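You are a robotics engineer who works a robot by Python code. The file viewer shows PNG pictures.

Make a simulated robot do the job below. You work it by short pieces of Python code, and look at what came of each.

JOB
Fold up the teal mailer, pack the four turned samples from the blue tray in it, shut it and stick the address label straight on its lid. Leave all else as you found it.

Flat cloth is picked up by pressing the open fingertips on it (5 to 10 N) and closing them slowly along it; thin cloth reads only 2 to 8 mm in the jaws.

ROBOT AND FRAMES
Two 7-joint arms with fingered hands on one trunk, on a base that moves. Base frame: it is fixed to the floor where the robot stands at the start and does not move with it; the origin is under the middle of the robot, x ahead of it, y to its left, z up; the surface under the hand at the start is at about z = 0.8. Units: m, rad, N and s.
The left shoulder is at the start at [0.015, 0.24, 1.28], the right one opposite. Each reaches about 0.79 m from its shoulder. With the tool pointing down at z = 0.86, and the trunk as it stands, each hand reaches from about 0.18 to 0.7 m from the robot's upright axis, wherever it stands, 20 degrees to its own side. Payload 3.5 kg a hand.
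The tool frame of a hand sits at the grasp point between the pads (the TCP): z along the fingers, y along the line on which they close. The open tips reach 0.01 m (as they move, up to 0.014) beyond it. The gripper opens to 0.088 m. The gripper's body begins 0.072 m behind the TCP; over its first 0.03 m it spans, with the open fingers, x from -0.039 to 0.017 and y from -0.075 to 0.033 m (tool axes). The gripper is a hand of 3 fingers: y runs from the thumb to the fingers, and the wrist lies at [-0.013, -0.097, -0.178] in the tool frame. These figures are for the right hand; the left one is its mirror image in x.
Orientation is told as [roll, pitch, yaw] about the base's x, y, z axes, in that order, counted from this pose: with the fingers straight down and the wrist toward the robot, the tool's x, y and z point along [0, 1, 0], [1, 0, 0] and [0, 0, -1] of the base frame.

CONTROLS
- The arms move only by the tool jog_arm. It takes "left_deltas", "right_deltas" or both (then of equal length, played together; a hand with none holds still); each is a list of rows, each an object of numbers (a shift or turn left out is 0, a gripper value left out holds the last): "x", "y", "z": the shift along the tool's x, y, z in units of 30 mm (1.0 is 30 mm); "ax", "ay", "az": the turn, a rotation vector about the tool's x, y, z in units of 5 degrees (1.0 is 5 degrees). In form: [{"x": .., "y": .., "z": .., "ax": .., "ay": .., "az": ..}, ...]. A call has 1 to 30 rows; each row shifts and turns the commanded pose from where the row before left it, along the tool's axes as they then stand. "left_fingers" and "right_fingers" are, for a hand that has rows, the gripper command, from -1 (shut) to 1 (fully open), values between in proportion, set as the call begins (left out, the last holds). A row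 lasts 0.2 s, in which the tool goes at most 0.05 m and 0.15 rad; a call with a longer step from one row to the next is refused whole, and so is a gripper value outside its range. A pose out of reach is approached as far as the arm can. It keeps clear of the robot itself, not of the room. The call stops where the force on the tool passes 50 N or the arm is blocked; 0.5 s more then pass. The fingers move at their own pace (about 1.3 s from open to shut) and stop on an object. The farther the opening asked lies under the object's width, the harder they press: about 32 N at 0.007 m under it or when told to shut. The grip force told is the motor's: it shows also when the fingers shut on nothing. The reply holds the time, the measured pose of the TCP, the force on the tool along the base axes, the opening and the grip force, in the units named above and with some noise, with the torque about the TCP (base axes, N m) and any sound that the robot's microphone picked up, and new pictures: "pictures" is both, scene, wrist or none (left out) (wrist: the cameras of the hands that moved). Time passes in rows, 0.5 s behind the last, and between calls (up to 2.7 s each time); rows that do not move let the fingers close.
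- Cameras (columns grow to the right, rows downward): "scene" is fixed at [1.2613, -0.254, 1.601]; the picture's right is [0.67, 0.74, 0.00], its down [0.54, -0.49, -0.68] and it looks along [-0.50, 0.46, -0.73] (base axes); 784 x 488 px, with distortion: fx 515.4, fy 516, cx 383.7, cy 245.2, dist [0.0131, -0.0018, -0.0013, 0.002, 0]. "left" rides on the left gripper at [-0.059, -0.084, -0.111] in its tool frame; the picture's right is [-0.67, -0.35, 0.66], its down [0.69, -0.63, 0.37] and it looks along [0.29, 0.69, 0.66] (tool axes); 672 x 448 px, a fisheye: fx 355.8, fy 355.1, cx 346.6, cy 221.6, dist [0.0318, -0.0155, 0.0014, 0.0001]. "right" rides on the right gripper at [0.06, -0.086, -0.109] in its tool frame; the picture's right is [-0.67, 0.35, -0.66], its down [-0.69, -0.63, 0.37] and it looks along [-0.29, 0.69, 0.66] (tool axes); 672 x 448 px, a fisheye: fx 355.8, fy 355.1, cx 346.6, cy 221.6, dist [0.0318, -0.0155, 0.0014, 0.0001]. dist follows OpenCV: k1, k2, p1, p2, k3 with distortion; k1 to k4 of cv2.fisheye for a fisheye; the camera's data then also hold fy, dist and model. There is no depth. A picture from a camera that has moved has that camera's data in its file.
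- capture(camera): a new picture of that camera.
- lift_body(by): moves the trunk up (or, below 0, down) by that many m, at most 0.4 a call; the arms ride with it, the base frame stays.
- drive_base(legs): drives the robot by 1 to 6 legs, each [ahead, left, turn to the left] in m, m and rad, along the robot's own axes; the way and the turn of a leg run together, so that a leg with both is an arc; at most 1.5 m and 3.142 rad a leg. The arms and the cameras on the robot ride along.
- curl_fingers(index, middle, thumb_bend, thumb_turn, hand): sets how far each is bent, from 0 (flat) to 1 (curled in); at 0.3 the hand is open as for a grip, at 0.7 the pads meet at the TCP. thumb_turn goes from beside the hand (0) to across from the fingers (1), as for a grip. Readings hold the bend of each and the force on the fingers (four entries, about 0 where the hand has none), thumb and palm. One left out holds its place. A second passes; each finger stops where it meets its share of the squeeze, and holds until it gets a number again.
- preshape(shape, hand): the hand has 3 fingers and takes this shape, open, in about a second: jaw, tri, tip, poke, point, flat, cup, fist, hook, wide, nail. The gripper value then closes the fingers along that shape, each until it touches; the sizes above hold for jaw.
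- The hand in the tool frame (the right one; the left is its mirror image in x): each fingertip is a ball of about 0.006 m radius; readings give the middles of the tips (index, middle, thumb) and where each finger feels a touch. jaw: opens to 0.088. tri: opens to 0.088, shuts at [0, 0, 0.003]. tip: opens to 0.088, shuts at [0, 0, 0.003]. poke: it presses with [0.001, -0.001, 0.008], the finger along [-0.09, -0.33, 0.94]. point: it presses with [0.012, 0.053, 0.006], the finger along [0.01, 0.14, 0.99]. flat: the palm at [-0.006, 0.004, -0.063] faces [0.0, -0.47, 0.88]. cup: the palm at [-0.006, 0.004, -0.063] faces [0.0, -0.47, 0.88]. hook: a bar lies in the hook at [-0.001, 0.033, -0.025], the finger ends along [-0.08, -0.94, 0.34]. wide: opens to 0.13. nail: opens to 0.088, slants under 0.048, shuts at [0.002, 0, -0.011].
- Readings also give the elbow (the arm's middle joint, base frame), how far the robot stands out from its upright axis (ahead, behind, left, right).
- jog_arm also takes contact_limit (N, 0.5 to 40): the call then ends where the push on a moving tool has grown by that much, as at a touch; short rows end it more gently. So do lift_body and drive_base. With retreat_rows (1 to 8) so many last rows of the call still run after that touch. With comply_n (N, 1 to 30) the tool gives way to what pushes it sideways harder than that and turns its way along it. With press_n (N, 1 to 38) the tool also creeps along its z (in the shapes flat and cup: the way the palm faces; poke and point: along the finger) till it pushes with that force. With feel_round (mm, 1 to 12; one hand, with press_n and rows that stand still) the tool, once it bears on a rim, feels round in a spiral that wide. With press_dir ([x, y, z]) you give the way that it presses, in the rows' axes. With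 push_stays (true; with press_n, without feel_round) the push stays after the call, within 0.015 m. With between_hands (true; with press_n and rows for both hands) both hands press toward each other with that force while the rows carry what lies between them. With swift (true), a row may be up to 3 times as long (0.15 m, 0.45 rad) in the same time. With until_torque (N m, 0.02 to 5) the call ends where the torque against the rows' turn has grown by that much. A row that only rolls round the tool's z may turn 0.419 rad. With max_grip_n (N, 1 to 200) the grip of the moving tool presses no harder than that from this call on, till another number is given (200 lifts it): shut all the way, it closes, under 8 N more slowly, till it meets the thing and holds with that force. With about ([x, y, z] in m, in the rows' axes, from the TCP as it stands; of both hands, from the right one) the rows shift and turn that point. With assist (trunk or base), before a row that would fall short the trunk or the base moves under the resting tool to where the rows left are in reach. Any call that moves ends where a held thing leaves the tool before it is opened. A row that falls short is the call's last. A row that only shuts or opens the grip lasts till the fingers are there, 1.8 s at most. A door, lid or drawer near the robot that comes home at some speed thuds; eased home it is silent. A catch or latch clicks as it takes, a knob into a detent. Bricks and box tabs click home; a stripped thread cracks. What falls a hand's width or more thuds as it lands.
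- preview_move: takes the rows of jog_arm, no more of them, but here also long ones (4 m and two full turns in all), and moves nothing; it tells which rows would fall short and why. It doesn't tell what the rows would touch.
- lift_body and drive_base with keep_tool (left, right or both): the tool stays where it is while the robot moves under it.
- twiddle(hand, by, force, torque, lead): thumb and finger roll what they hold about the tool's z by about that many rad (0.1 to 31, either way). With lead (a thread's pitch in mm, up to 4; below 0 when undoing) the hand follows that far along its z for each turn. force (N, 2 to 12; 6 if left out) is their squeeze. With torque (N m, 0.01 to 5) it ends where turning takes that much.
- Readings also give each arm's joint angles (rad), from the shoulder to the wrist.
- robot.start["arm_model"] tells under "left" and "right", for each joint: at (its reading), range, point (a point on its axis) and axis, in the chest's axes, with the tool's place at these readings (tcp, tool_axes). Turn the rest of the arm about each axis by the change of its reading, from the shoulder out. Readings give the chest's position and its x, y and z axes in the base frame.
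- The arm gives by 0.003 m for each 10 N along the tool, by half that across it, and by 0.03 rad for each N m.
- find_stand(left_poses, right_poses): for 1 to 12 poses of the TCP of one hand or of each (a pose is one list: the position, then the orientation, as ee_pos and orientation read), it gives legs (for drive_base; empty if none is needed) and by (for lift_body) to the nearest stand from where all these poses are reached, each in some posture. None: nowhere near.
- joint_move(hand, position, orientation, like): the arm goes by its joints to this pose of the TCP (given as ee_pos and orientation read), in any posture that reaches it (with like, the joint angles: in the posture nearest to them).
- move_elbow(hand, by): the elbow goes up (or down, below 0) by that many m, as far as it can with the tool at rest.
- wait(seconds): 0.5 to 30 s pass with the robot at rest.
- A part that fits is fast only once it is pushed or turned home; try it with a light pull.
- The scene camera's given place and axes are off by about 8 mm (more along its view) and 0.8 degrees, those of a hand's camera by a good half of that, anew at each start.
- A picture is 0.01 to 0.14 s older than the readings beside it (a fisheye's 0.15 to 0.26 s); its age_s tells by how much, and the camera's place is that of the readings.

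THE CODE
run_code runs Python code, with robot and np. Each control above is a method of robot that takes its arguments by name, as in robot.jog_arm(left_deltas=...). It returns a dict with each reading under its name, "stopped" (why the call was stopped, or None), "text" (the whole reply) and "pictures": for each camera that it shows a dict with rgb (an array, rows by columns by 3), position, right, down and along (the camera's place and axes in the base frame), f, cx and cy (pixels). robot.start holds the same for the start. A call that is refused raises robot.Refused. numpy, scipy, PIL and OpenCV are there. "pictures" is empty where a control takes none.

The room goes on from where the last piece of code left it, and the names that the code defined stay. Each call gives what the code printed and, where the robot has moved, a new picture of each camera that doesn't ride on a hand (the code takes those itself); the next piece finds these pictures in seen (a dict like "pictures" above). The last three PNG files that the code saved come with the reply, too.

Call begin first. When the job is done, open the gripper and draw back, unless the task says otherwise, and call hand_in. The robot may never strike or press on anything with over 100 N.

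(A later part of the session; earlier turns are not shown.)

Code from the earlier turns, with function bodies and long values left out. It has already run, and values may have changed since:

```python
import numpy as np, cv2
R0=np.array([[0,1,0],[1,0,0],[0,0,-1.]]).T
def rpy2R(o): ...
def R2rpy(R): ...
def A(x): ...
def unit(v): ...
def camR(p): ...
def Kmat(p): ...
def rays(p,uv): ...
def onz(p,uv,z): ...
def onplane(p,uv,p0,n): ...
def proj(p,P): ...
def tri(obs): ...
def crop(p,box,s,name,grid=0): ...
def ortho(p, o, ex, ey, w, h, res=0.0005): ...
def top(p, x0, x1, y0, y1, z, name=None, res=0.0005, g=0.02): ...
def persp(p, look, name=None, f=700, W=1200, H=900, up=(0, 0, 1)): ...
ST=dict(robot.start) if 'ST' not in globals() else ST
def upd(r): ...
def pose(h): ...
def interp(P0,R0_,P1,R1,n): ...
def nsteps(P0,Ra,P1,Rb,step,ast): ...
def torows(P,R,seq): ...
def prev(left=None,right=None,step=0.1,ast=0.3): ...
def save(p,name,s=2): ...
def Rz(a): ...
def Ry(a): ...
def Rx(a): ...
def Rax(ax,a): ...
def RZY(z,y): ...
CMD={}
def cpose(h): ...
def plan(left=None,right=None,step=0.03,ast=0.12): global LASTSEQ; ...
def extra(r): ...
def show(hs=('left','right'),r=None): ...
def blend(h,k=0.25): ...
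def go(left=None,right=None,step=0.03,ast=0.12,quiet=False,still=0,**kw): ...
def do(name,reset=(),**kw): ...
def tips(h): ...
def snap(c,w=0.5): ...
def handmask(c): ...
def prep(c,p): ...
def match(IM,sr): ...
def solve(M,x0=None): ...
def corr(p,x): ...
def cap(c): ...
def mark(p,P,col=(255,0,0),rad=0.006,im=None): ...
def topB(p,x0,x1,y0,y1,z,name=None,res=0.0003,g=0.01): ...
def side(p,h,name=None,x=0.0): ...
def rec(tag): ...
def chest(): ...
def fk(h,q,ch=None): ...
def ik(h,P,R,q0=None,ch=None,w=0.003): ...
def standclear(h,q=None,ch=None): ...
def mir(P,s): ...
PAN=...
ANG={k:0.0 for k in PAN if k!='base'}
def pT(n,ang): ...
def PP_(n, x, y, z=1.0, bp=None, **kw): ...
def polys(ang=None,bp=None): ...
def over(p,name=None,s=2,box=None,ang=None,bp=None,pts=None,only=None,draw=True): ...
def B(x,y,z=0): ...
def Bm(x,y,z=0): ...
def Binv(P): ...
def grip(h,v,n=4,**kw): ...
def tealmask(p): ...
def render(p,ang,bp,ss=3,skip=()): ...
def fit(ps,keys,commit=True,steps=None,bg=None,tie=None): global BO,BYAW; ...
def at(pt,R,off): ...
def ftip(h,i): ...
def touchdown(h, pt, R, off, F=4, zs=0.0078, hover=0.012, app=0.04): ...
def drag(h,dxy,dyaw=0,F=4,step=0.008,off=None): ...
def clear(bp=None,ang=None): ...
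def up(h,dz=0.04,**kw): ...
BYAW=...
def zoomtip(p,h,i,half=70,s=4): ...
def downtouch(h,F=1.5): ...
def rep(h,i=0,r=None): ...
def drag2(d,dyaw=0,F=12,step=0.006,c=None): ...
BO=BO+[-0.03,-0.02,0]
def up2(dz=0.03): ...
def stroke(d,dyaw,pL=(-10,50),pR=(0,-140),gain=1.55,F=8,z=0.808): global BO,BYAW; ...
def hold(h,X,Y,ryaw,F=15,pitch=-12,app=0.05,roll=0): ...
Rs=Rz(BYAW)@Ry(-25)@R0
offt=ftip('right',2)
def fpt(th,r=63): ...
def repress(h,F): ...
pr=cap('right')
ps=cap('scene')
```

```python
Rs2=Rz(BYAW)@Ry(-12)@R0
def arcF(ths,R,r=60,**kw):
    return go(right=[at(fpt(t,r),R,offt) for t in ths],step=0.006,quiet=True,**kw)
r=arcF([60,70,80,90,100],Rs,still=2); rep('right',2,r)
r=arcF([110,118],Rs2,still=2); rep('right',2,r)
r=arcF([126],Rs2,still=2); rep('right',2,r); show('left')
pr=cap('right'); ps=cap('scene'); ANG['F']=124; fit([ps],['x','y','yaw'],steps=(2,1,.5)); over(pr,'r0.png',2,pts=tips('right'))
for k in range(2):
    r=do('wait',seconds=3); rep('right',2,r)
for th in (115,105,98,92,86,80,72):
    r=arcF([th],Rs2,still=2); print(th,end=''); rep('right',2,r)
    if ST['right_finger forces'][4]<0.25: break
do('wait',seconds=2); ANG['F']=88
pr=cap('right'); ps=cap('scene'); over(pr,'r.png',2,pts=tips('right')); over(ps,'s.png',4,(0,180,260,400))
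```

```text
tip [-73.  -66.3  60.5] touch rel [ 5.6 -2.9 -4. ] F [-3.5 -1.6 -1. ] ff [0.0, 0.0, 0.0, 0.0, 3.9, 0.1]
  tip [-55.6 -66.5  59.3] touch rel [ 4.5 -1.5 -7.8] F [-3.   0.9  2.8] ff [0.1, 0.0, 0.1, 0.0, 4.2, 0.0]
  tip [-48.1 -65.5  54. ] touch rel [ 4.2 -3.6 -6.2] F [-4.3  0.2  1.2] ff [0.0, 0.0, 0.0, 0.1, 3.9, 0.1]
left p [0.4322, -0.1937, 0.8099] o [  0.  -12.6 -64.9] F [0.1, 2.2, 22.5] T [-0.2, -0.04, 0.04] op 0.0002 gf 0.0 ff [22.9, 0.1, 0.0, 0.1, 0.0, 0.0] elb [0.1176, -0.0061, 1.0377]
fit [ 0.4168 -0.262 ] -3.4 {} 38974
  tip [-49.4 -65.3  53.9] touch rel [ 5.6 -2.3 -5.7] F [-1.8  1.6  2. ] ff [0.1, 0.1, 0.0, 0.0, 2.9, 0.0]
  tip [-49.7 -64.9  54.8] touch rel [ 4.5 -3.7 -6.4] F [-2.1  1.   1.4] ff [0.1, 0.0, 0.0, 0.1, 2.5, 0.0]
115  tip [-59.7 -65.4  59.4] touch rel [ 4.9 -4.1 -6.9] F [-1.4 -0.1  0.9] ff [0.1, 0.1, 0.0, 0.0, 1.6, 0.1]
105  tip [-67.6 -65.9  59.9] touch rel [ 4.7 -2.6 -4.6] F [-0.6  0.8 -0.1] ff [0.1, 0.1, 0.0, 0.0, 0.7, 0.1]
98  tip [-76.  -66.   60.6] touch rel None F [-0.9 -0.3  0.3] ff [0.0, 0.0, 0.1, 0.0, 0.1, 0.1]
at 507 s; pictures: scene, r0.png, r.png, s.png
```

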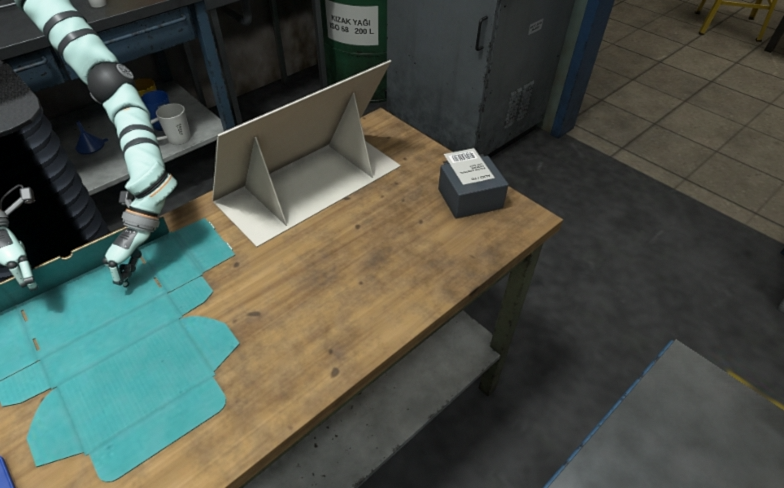

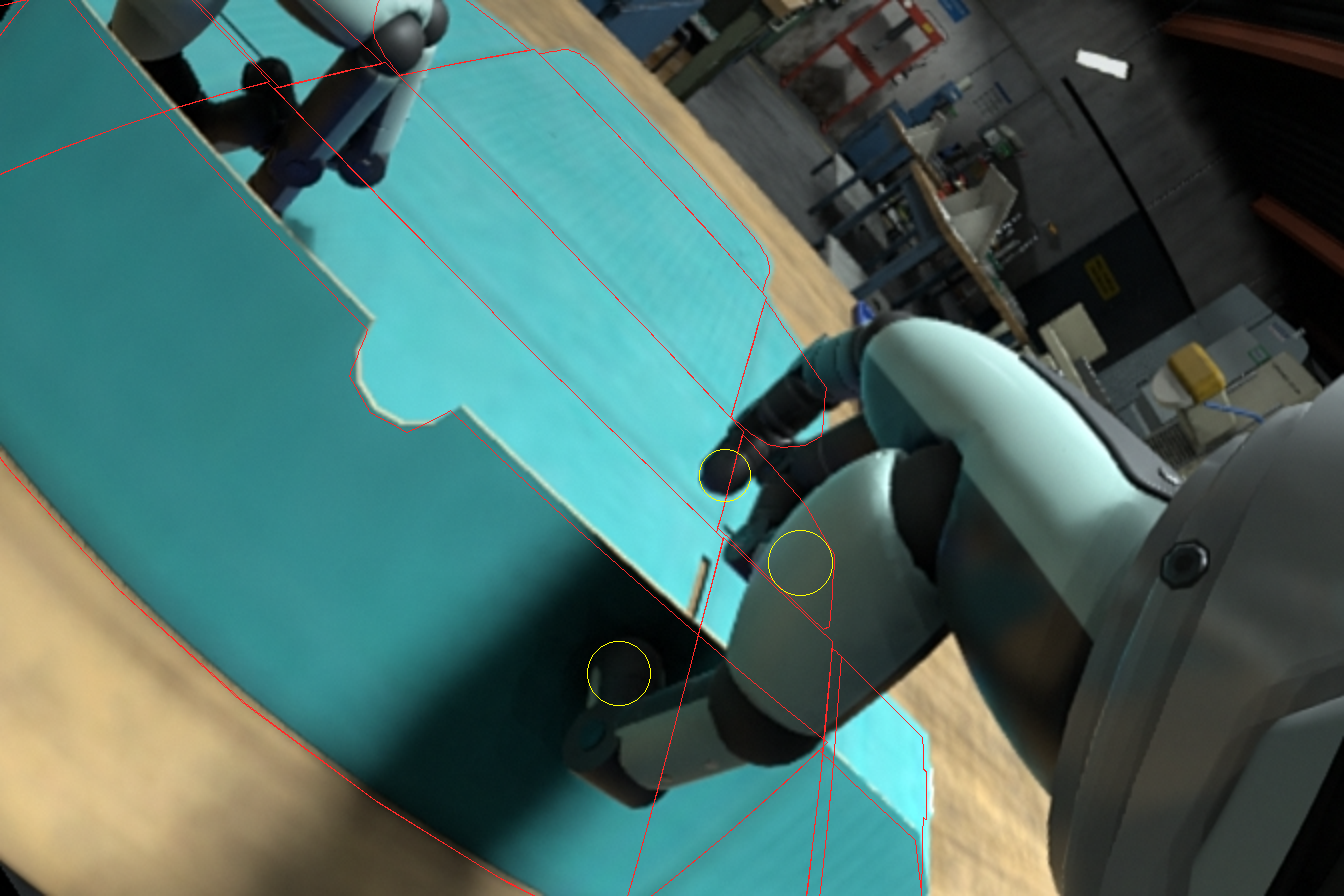

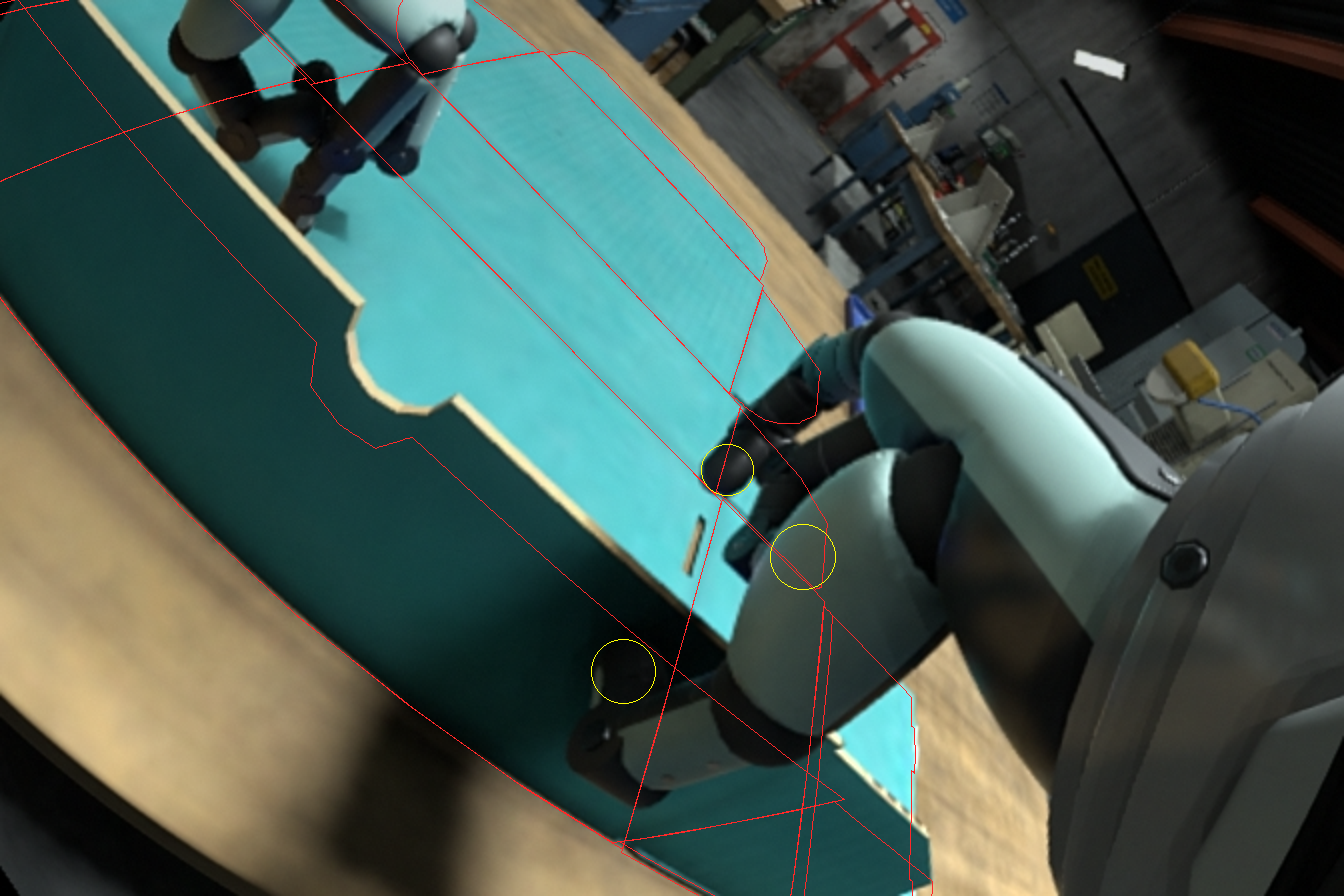

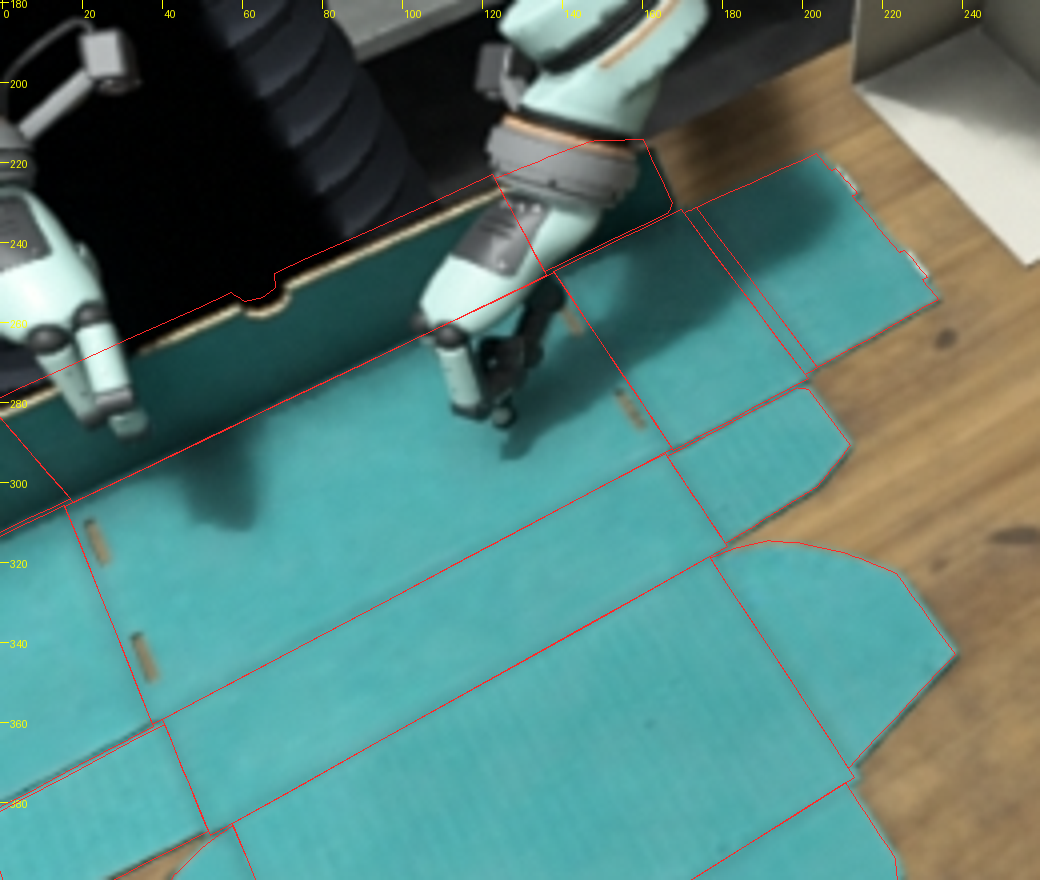

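```python
lib7=r'''
def edgemap(p):
    f=p['rgb'].astype(np.float32); t=(f[...,1]+f[...,2]-2*f[...,0])/(f.sum(2)+30)
    t=cv2.GaussianBlur(t,(0,0),0.9); g=cv2.GaussianBlur(np.log(f.mean(2)+15),(0,0),0.9)
    return [(cv2.Sobel(a,cv2.CV_32F,1,0)*w,cv2.Sobel(a,cv2.CV_32F,0,1)*w) for a,w in((t,1.0),(g,0.35))]
def escore(p,E,names,ang,bp=None):
    PL=polys(ang,bp); H,W=p['rgb'].shape[:2]; s=0
    for n in names:
        V=PL[n]; segs=list(zip(V[:-1],V[1:])) if n not in('F',) else list(zip(V[1:-2],V[2:-1]))
        for a,b in segs:
            k=max(2,int(np.linalg.norm(b-a)/0.002)); X=np.linspace(a,b,k+1); uv=proj(p,X); m=(uv[1:]+uv[:-1])/2; d=uv[1:]-uv[:-1]
            nrm=np.c_[-d[:,1],d[:,0]]/(np.linalg.norm(d,axis=1)[:,None]+1e-9); mx=m[:,0].astype(np.float32)[None]; my=m[:,1].astype(np.float32)[None]
            v=sum(np.abs(cv2.remap(gx,mx,my,cv2.INTER_LINEAR)[0]*nrm[:,0]+cv2.remap(gy,mx,my,cv2.INTER_LINEAR)[0]*nrm[:,1]) for gx,gy in E)
            s+=np.minimum(v,0.8).sum()
    return s
def scan(ps,key,lo,hi,names=None,commit=True):
    if isinstance(ps,dict): ps=[ps]
    th=np.arange(lo,hi+.1,1.0); S=np.zeros(len(th))
    for p in ps:
        E=edgemap(p); S+=[escore(p,E,names or [key],{key:t}) for t in th]
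    S=np.convolve(np.pad(S,1,'edge'),[.3,.4,.3],'valid'); pk=[i for i in range(1,len(th)-1) if S[i]>S[i-1] and S[i]>=S[i+1]]
    pk=sorted(pk,key=lambda i:-S[i])[:3]; print(key,[(th[i].item(),round(S[i].item())) for i in pk],'median',round(np.median(S)))
    if commit and pk: ANG[key]=float(th[pk[0]])
'''
open('lib7.py','w').write(lib7); exec(lib7)
scan(pr,'F',70,120); scan(ps,'F',70,120)
arcF([80],Rs2)
for k in range(2):
    do('wait',seconds=10); pr=cap('right'); ps=cap('scene'); scan(pr,'F',70,120); scan(ps,'F',70,120)
```

```text
F [(98.0, 66), (107.0, 14), (116.0, 13)] median 11
F [(101.0, 84), (96.0, 83), (72.0, 23)] median 23
F [(97.0, 65), (100.0, 58), (113.0, 13)] median 11
F [(100.0, 89), (95.0, 86), (118.0, 21)] median 21
F [(97.0, 65), (100.0, 58), (114.0, 12)] median 10
F [(100.0, 89), (95.0, 86), (118.0, 21)] median 21
at 528 s; pictures: scene
```

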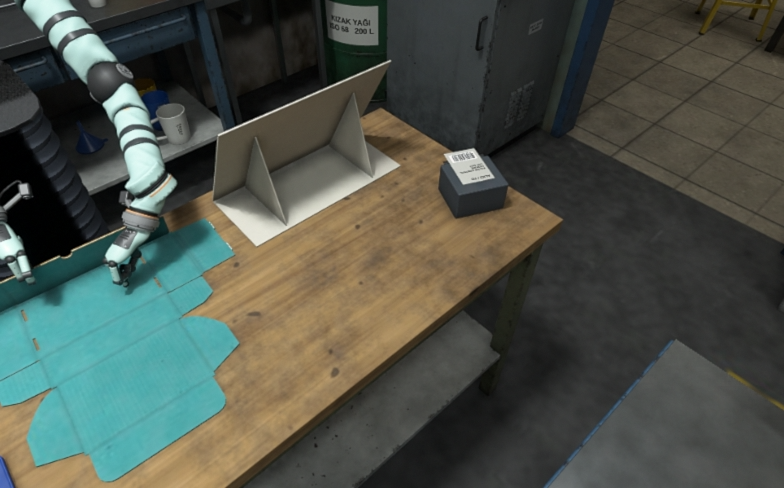

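```python
ANG['F']=98; offi=ftip('right',0); Rs3=Rz(BYAW)@Ry(12)@R0
def ipt(th,r=65): return PP_('F',-77.5-r,-65,8,F=th)
P,R=cpose('right'); go(right=[(P+[0,0,0.035],R),at(ipt(108)+[0,0,0.03],Rs3,offi)],quiet=True)
go(right=at(ipt(108),Rs3,offi),step=0.006,quiet=True); rep('right',0)
def pullF(to,w=0):
    r=go(right=[at(ipt(t),Rs3,offi) for t in np.linspace(95,to,4)],step=0.006,quiet=True); rep('right',0,r)
    if w: r=do('wait',seconds=w); rep('right',0,r)
    go(right=[at(ipt(t),Rs3,offi) for t in np.linspace(to,106,5)[1:]],step=0.008,quiet=True)
    ps=snap('scene',1.5); scan(ps,'F',70,120); return ps
ps=pullF(70,1)
```

```text
tip [-51.8 -65.9  63.1] touch rel None F [-0.8  0.3  2. ] ff [0.0, 1.9, 0.0, 0.0, 0.0, 0.0]
  tip [-93.1 -63.7  63.7] touch rel [-3.8 -3.  -4.8] F [ 2.  -1.1  0. ] ff [1.6, 0.1, 0.1, 0.0, 0.1, 0.1]
  tip [-94.3 -63.   64.4] touch rel [-4.5 -3.  -3.6] F [ 1.1  0.1 -0.3] ff [1.5, 0.1, 0.0, 0.0, 0.1, 0.1]
F [(76.0, 89), (114.0, 20), (107.0, 15)] median 20
at 538 s; pictures: scene
```

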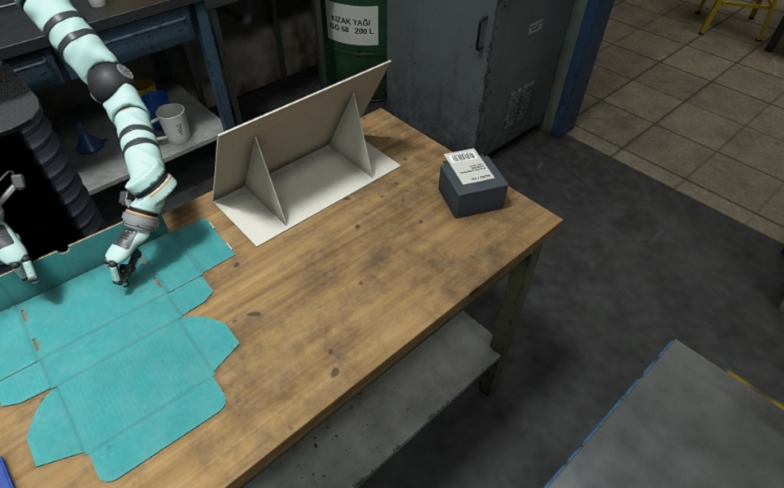

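```python
show('right'); up('right',0.035,quiet=True); pr=snap('right',2); ps=cap('scene'); scan(ps,'F',60,120); scan(pr,'F',60,120); over(pr,'r.png',2); over(ps,'s.png',4,(0,180,260,400))
```

```text
right p [0.3308, -0.3223, 0.8572] o [-0.1 11.9 -3.4] F [0.2, -0.1, -0.4] T [-0.02, -0.01, 0.04] op 0.044 gf 0.1 ff [0.0, 0.0, 0.0, 0.0, 0.0, 0.1] elb [0.111, -0.5684, 1.0316]
F [(84.0, 93), (117.0, 16), (107.0, 11)] median 32
F [(82.0, 71), (84.0, 66), (74.0, 54)] median 6
at 540 s; pictures: scene, r.png, s.png
```

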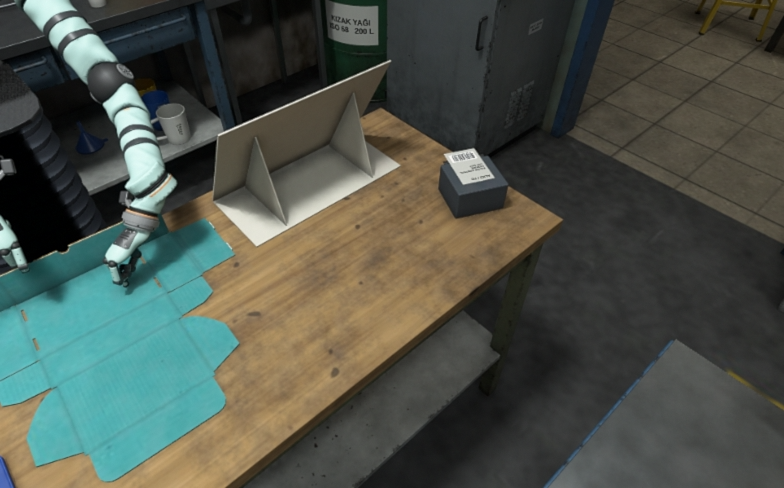

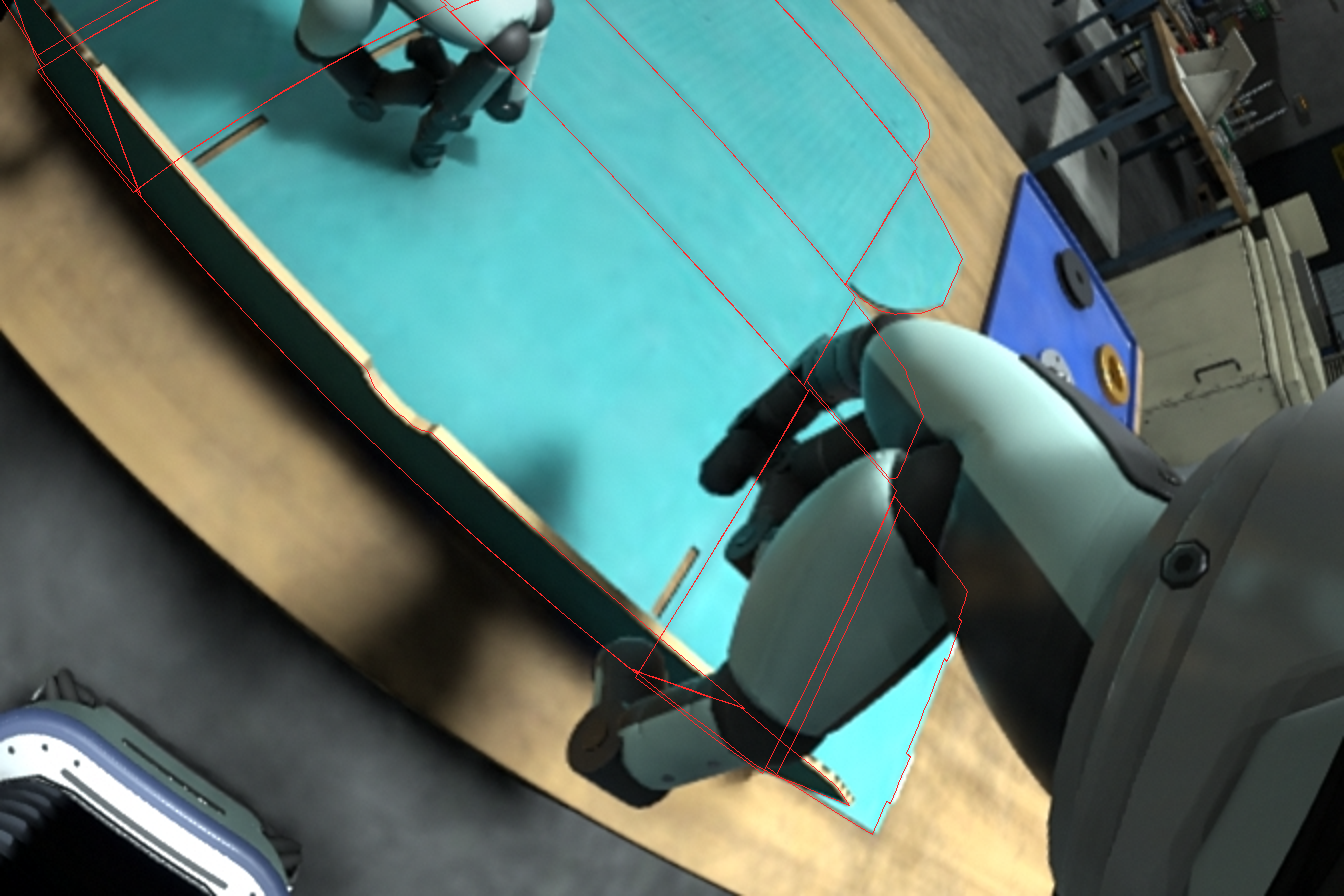

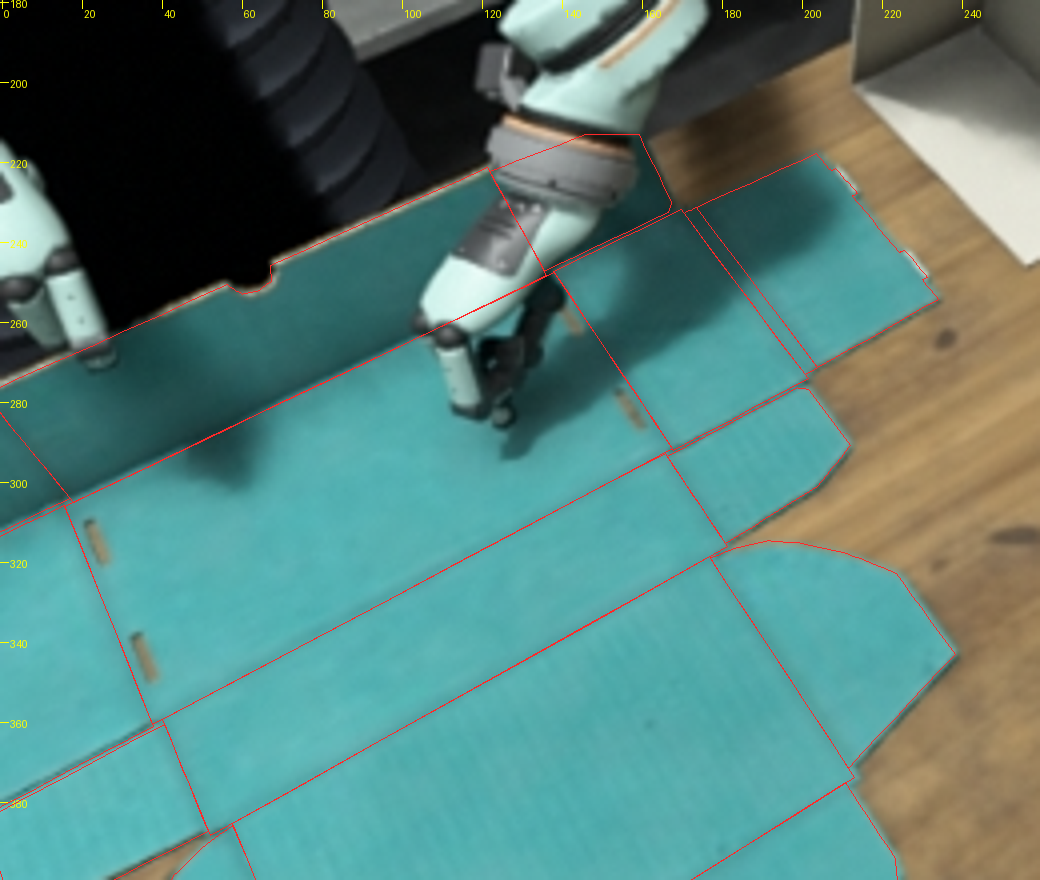

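```python
ANG['F']=83
def pl6(T): return [*map(float,T[0]),*map(float,R2rpy(T[1]))]
offt=ftip('right',2)
def Rlid(th):
    rot=np.interp(th,[0,20,120],[0,12,60]); yw=np.interp(th,[0,60,120],[70,85,90])
    return Rz(BYAW)@Ry(-rot)@Rz(yw)@Ry(-25)@R0
def kpt(th,lid=0,fl=0,X=195,Y=-146): return PP_('dR',X,Y,-6,K=th,lid=lid,dR=fl)
RP=[at(Bm(185,-185,10),Rlid(0),offt)]+[at(kpt(t),Rlid(t),offt) for t in (10,40,80,120)]
LP=[(Bm(-85,40,55),Rz(BYAW)@Ry(5)@R0),(Bm(-85,40,105),Rz(BYAW)@Ry(5)@R0),(Bm(-20,40,10),Rz(BYAW-60)@Ry(-12)@R0)]
r=robot.find_stand(left_poses=[pl6(t) for t in LP],right_poses=[pl6(t) for t in RP]); print(r['text']); print(ST['robot x, y, heading'])
for bx in (-0.04,0.0,0.03):
  for cz,cx,tl in ((1.22,-0.005,0.071),(1.14,0.025,0.14)):
    ch=(A([bx+cx,-0.29,cz]),Ry(np.degrees(tl)))
    print(bx,cz,[round(ik('right',*t,ch=ch)[1],3) for t in RP],[round(ik('left',*t,ch=ch)[1],3) for t in LP])
```

```text
legs: [[0.15, 0.075, 0.0]]
by: -0.2
[-0.1617, -0.2879, -0.001]
-0.04 1.22 [np.float64(0.015), np.float64(0.016), np.float64(0.0), np.float64(0.0), np.float64(0.0)] [np.float64(0.0), np.float64(0.0), np.float64(0.0)]
-0.04 1.14 [np.float64(0.0), np.float64(0.0), np.float64(0.0), np.float64(0.0), np.float64(0.0)] [np.float64(0.0), np.float64(0.0), np.float64(0.0)]
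0.0 1.22 [np.float64(0.001), np.float64(0.001), np.float64(0.0), np.float64(0.0), np.float64(0.0)] [np.float64(0.0), np.float64(0.0), np.float64(0.0)]
0.0 1.14 [np.float64(0.0), np.float64(0.0), np.float64(0.0), np.float64(0.0), np.float64(0.0)] [np.float64(0.0), np.float64(0.006), np.float64(0.0)]
0.03 1.22 [np.float64(0.0), np.float64(0.0), np.float64(0.0), np.float64(0.0), np.float64(0.0)] [np.float64(0.0), np.float64(0.0), np.float64(0.0)]
0.03 1.14 [np.float64(0.0), np.float64(0.0), np.float64(0.0), np.float64(0.0), np.float64(0.0)] [np.float64(0.0), np.float64(0.019), np.float64(0.0)]
at 540 s; pictures: scene
```

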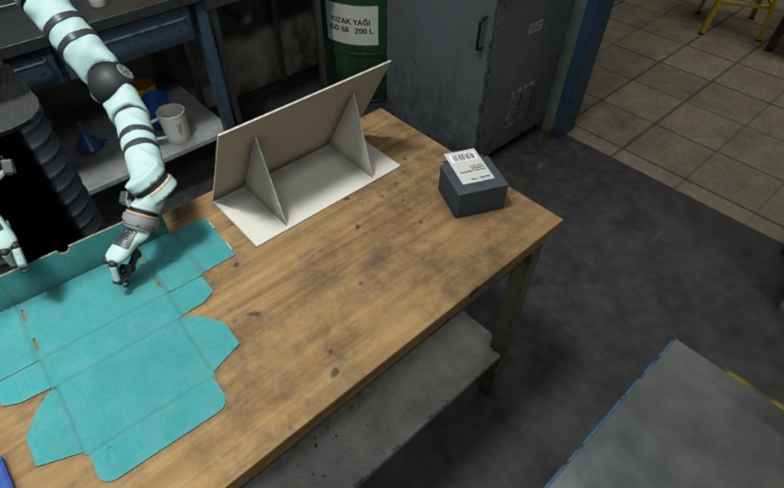

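```python
CMD['left']=pose('left'); up('left',0.09,quiet=True,step=0.02)
go(left=([0.32,-0.19,0.95],Rz(BYAW)@Ry(5)@R0), right=([0.36,-0.48,0.94],Rz(40)@Ry(-10)@R0))
do('preshape',shape='jaw',hand='left')
do('drive_base',legs=[[0.155,0.0,0]]); print(ST['robot x, y, heading'],ST['chest position'],standclear('left'))
grip('left',0.0,6); print(ST['left_fingertips'],ST['left_opening'])
ps=cap('scene'); fit(ps,['x','y','yaw'],steps=(2,1,.5)); scan(ps,'F',70,100)
Rg=Rz(BYAW)@Ry(0)@R0; G=PP_('F',-77.5-52,-30,1)
prev(left=[(G+[0,0,0.06],Rg),(G,Rg),(G+[0,0,0.05],Rg)],right=[at(Bm(185,-200,60),Rlid(0),offt),at(Bm(185,-185,10),Rlid(0),offt)])
```

```text
left p [0.3197, -0.1908, 0.9403] o [ 0.4  5.1 -3.7] F [-0.1, -0.9, 0.2] T [-0.03, -0.02, 0.01] op 0.0002 gf 0.1 ff [0.0, 0.1, 0.1, 0.0, 0.1, 0.0] elb [0.0865, 0.047, 1.0195]
right p [0.3596, -0.4802, 0.9394] o [  0.3 -10.   40. ] F [0.3, 0.0, 0.0] T [-0.02, -0.01, 0.01] op 0.044 gf 0.0 ff [0.1, 0.1, 0.0, 0.0, 0.0, 0.0] elb [0.0436, -0.7445, 1.09]
[-0.0027, -0.2817, -0.004] [-0.008, -0.2852, 1.2254] 0.111
[[-0.0047, 0.0275, 0.003], [0.009, 0.0273, 0.0029], [0.0002, -0.0281, 0.0019]] 0.0441
fit [ 0.4168 -0.262 ] -3.4 {} 43902
F [(82.0, 88)] median 82
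every row is in reach
left fingertips at the last pose, as now bent (base frame): [[0.357, -0.293, 0.901], [0.358, -0.279, 0.901], [0.3, -0.285, 0.902]]
right fingertips at the last pose, as now bent (base frame): [[0.61, -0.41, 0.835], [0.601, -0.45, 0.848], [0.589, -0.458, 0.811]]
at 551 s; pictures: scene
```

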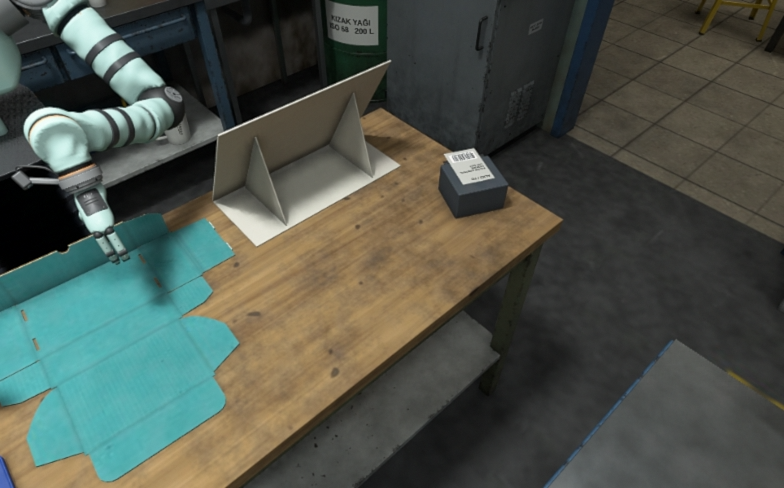

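```python
do('curl_fingers',hand='right',index=0.03,middle=0.03); do('wait',seconds=1); print(ST['right_fingertips'],ST['right_bend'])
offt=ftip('right',2)
go(left=[(G+[0,0,0.06],Rg),(G,Rg)],step=0.02)
r=grip('left',-1,9,max_grip_n=14); show('left'); print(ST['left_fingertips'],r.get('left_touch'))
go(left=(G+[0,0,0.04],Rg),step=0.006,still=3)
go(right=at(Bm(180,-215,50),Rlid(0),offt))
pr=snap('right'); ps=cap('scene'); over(pr,'r.png',2,pts=tips('right'))
```

```text
[[0.0086, 0.0785, -0.0173], [-0.0088, 0.0666, -0.0061], [0.0004, -0.0294, -0.0112]] [0.03, 0.18, 0.38, 1.0]
left p [0.3293, -0.2843, 0.8555] o [ 0.1 -0.2 -3.6] F [0.8, -0.1, 0.8] T [-0.01, -0.01, 0.02] op 0.0441 gf 0.0 ff [0.0, 0.1, 0.1, 0.0, 0.0, 0.0] elb [0.1778, 0.0087, 0.9613]
left p [0.3293, -0.2842, 0.8557] o [ 0.1 -0.3 -3.6] F [-1.0, 0.8, 0.3] T [0.03, 0.0, -0.01] op 0.0003 gf 14.2 ff [9.6, 4.5, 0.0, 0.1, 14.3, 0.0] elb [0.1778, 0.0087, 0.9613]
[[-0.0072, 0.0016, 0.0032], [0.0093, 0.0035, 0.0029], [-0.0001, -0.008, 0.0029]] [[-0.0061, -0.0004, 0.0034], [0.0086, -0.0011, 0.0023], [-0.0011, -0.0049, 0.0021]]
left p [0.3299, -0.2879, 0.8926] o [ 0.1 -0.2 -3.6] F [0.3, -0.1, -0.5] T [0.0, -0.02, 0.04] op 0.0003 gf 13.9 ff [11.4, 4.2, 0.0, 0.0, 15.4, 0.1] elb [0.1761, -0.0128, 0.9564]
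right p [0.5932, -0.46, 0.8544] o [ -0.2 -25.   66.9] F [0.4, -0.1, 0.2] T [-0.02, -0.01, 0.01] op 0.0927 gf 0.1 ff [0.0, 0.0, 0.0, 0.0, 0.1, 0.0] elb [0.2587, -0.6304, 1.0481]
at 565 s; pictures: scene, r.png
```

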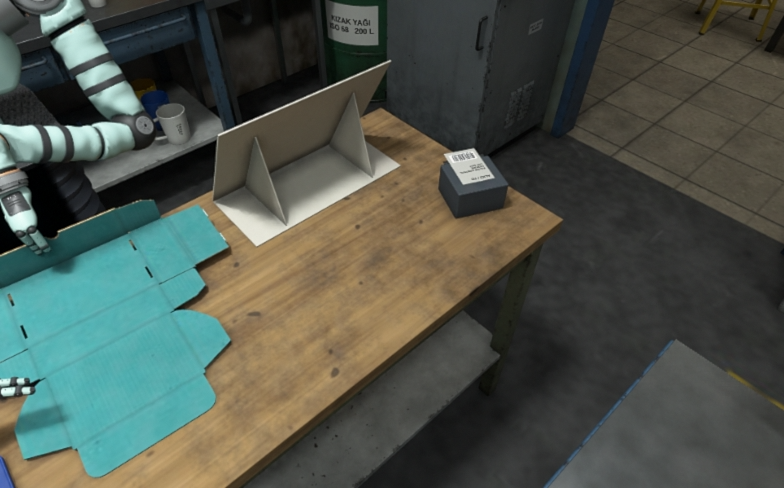

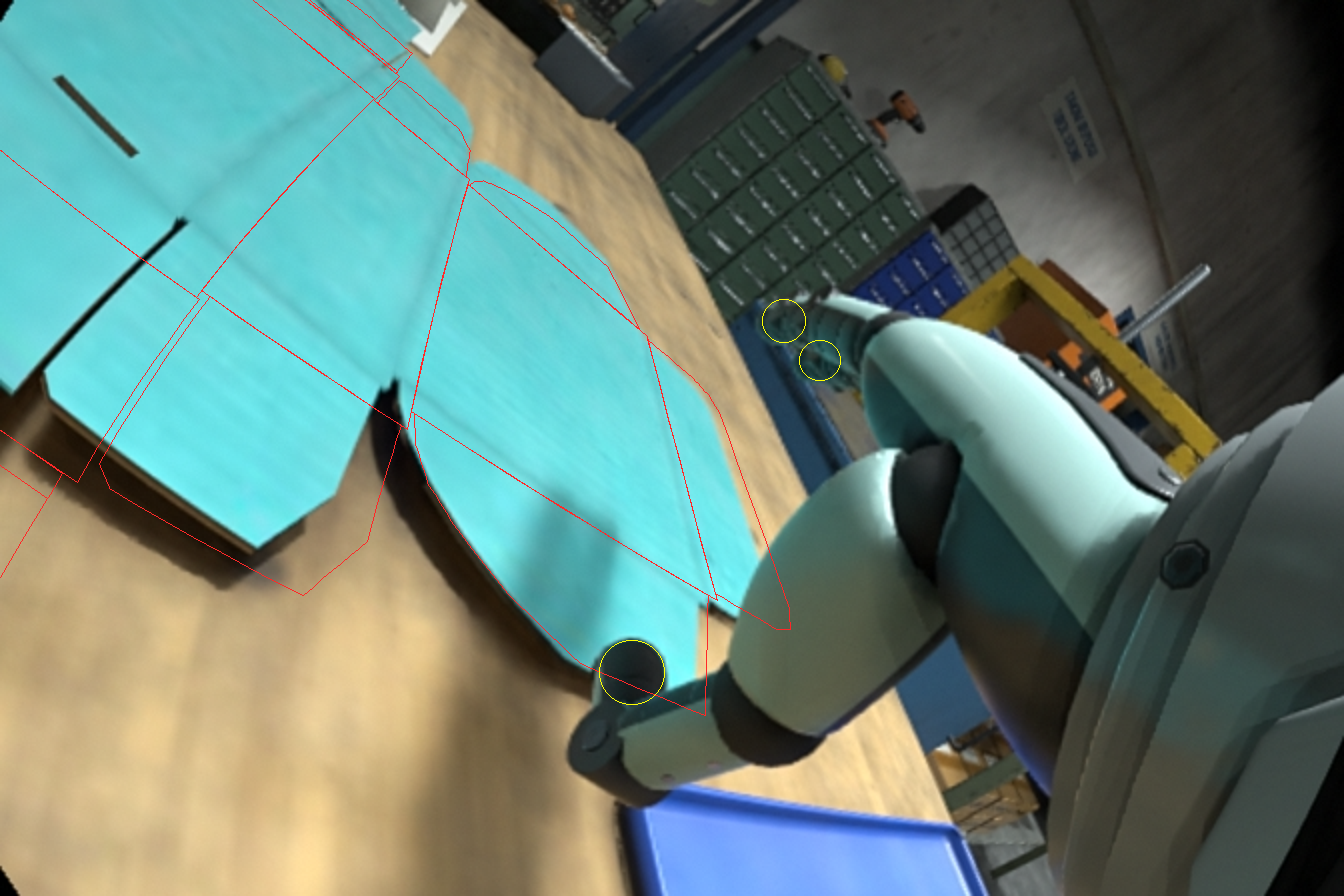

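```python
lib8=r'''
ANG.update(tilt=0.0,roll=0.0,z=0.0)
def pT(n,ang):
    par,p,ax,_=PAN[n]
    if par is None: return Ry(ang['tilt'])@Rx(ang['roll']),A([0,0,ang['z']/1000])
    Rp,tp=pT(par,ang); p=A([p[0],p[1],1.0])/1000; Ri=Rax([ax[0],ax[1],0],ang[n])
    return Rp@Ri,tp+Rp@(p-Ri@p)
'''
open('lib8.py','w').write(lib8); exec(lib8)
go(left=(G+[0.008,0,0.082],Rg),step=0.006,still=3)
pr=snap('right'); ps=cap('scene')
BO0,BYAW0=BO.copy(),BYAW
ANG.update(tilt=13.0,z=62.0,K=3.0,lid=2.0); BO=BO+[-0.008,-0.003,0]
fit([ps,pr],['x','y','yaw','z','tilt','K','lid'],steps=(4,2,1,.5))
over(pr,'r.png',2,pts=tips('right')); over(ps,'s.png',3,(0,150,300,488))
print(Binv(PP_('dR',195,-159,0))*1000,Binv(PP_('tuck',369,0,0))*1000)
```

```text
left p [0.3376, -0.2881, 0.9358] o [ 0.1 -0.2 -3.6] F [0.4, 0.0, 0.1] T [0.04, 0.0, 0.02] op 0.0003 gf 14.2 ff [11.3, 4.3, 0.0, 0.0, 15.5, 0.0] elb [0.1691, -0.0427, 0.9537]
fit [ 0.4103 -0.264 ] -4.9 {'z': np.float64(63.5), 'tilt': np.float64(13.0), 'K': np.float64(3.0), 'lid': np.float64(1.0)} 113949
[ 191.4253 -159.       26.4153] [363.2831  -0.      -0.8043]
at 567 s; pictures: scene, r.png, s.png
```

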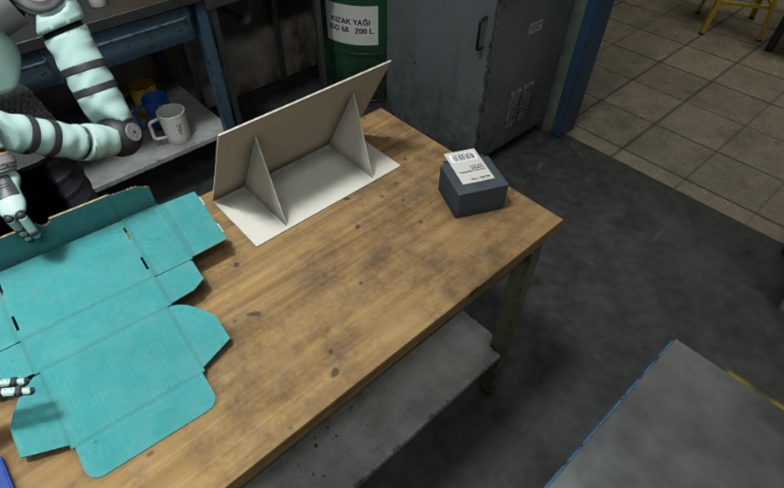

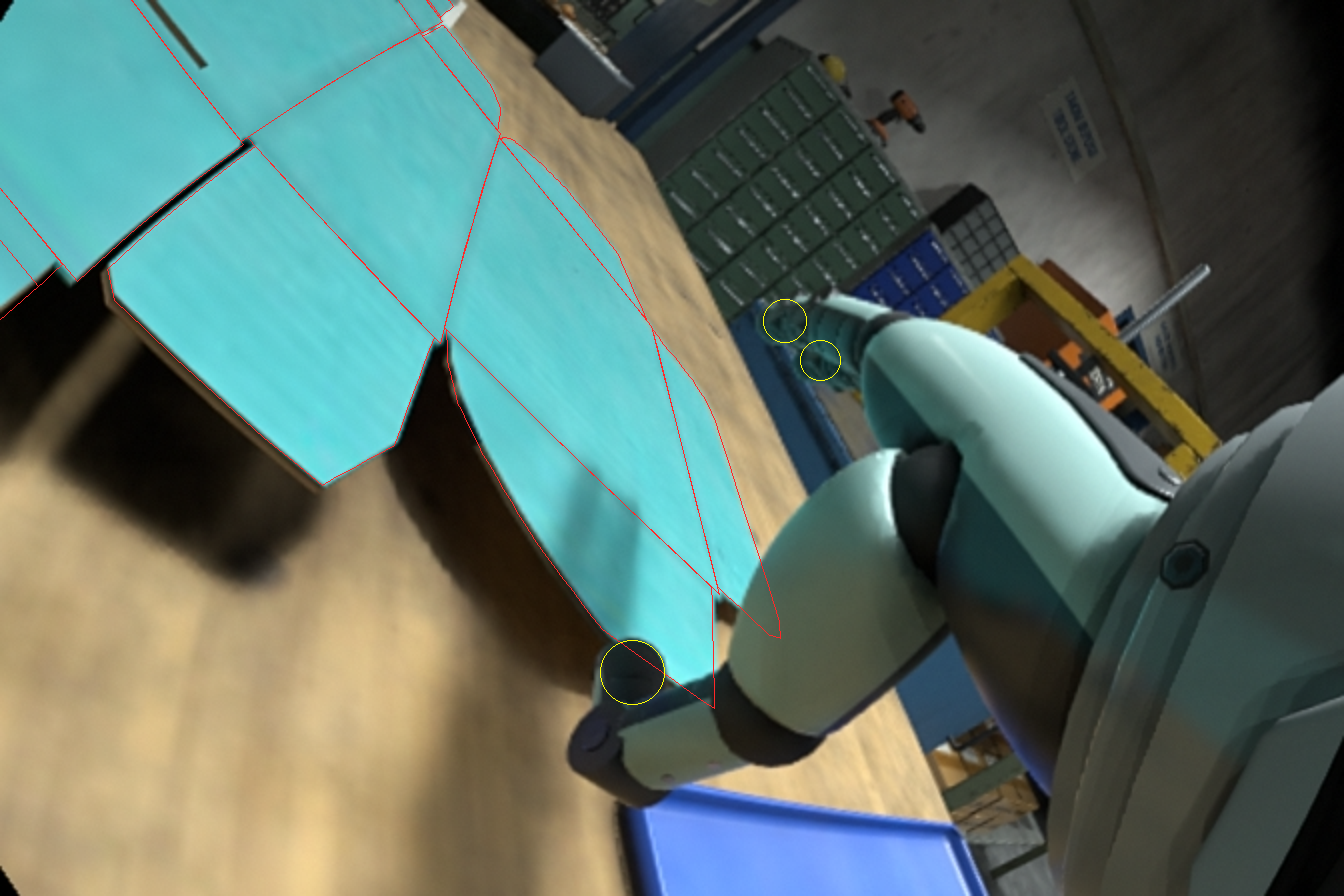

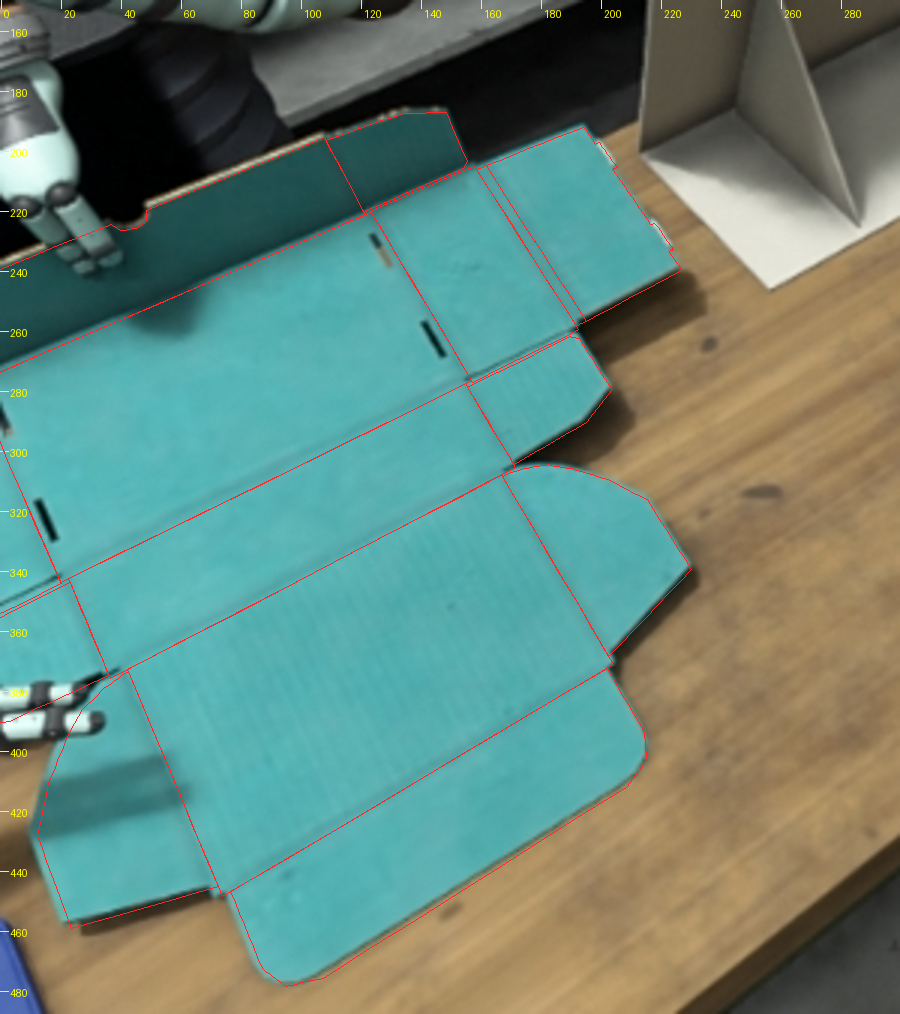

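```python
go(right=[at(Bm(176,-198,13),Rlid(0),offt),at(Bm(194,-146,12),Rlid(0),offt)],step=0.008); rep('right',2)
go(left=(G+[0.002,0,0.001],Rg),step=0.006,still=2); rep('right',2)
grip('left',0.0,6); up('left',0.06,quiet=True)
pr=snap('right'); ps=cap('scene')
ANG.update(tilt=0.0,z=0.0,K=8.0,lid=0.0); BO=BO0.copy()
fit([ps,pr],['x','y','yaw','K','lid','dR','roll'],steps=(4,2,1,.5)); rep('right',2)
over(pr,'r.png',2,pts=tips('right')); over(ps,'s.png',3,(0,150,300,488))
```

```text
right p [0.6037, -0.3975, 0.8137] o [  0.1 -25.   65.3] F [0.4, 0.4, 0.6] T [0.0, -0.03, 0.02] op 0.0927 gf 0.7 ff [0.1, 0.1, 0.0, 0.0, 0.2, 0.0] elb [0.278, -0.5676, 1.0504]
  tip [ 193.1 -145.9   11.4] touch rel None F [0.4 0.4 0.6] ff [0.1, 0.1, 0.0, 0.0, 0.2, 0.0]
left p [0.3318, -0.2864, 0.8552] o [ 0.1 -0.3 -3.6] F [-0.7, -1.0, 2.4] T [0.02, -0.03, 0.0] op 0.0003 gf 14.0 ff [8.1, 6.6, 0.0, 0.0, 14.7, 0.1] elb [0.1845, 0.0068, 0.9678]
  tip [ 192.9 -146.4   11.3] touch rel [-0.5 -2.3  7. ] F [-0.2  0.5 -0.9] ff [0.0, 0.0, 0.0, 0.0, 0.8, 0.0]
fit [ 0.4173 -0.257 ] -5.05 {'K': np.float64(8.0), 'lid': np.float64(-7.0), 'dR': np.float64(7.0), 'roll': np.float64(-0.5)} 148330
  tip [ 187.1 -153.3   11.4] touch rel [0.9 0.7 6.7] F [-0.4  0.4 -0.5] ff [0.1, 0.0, 0.0, 0.0, 0.6, 0.0]
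at 578 s; pictures: scene, r.png, s.png
```

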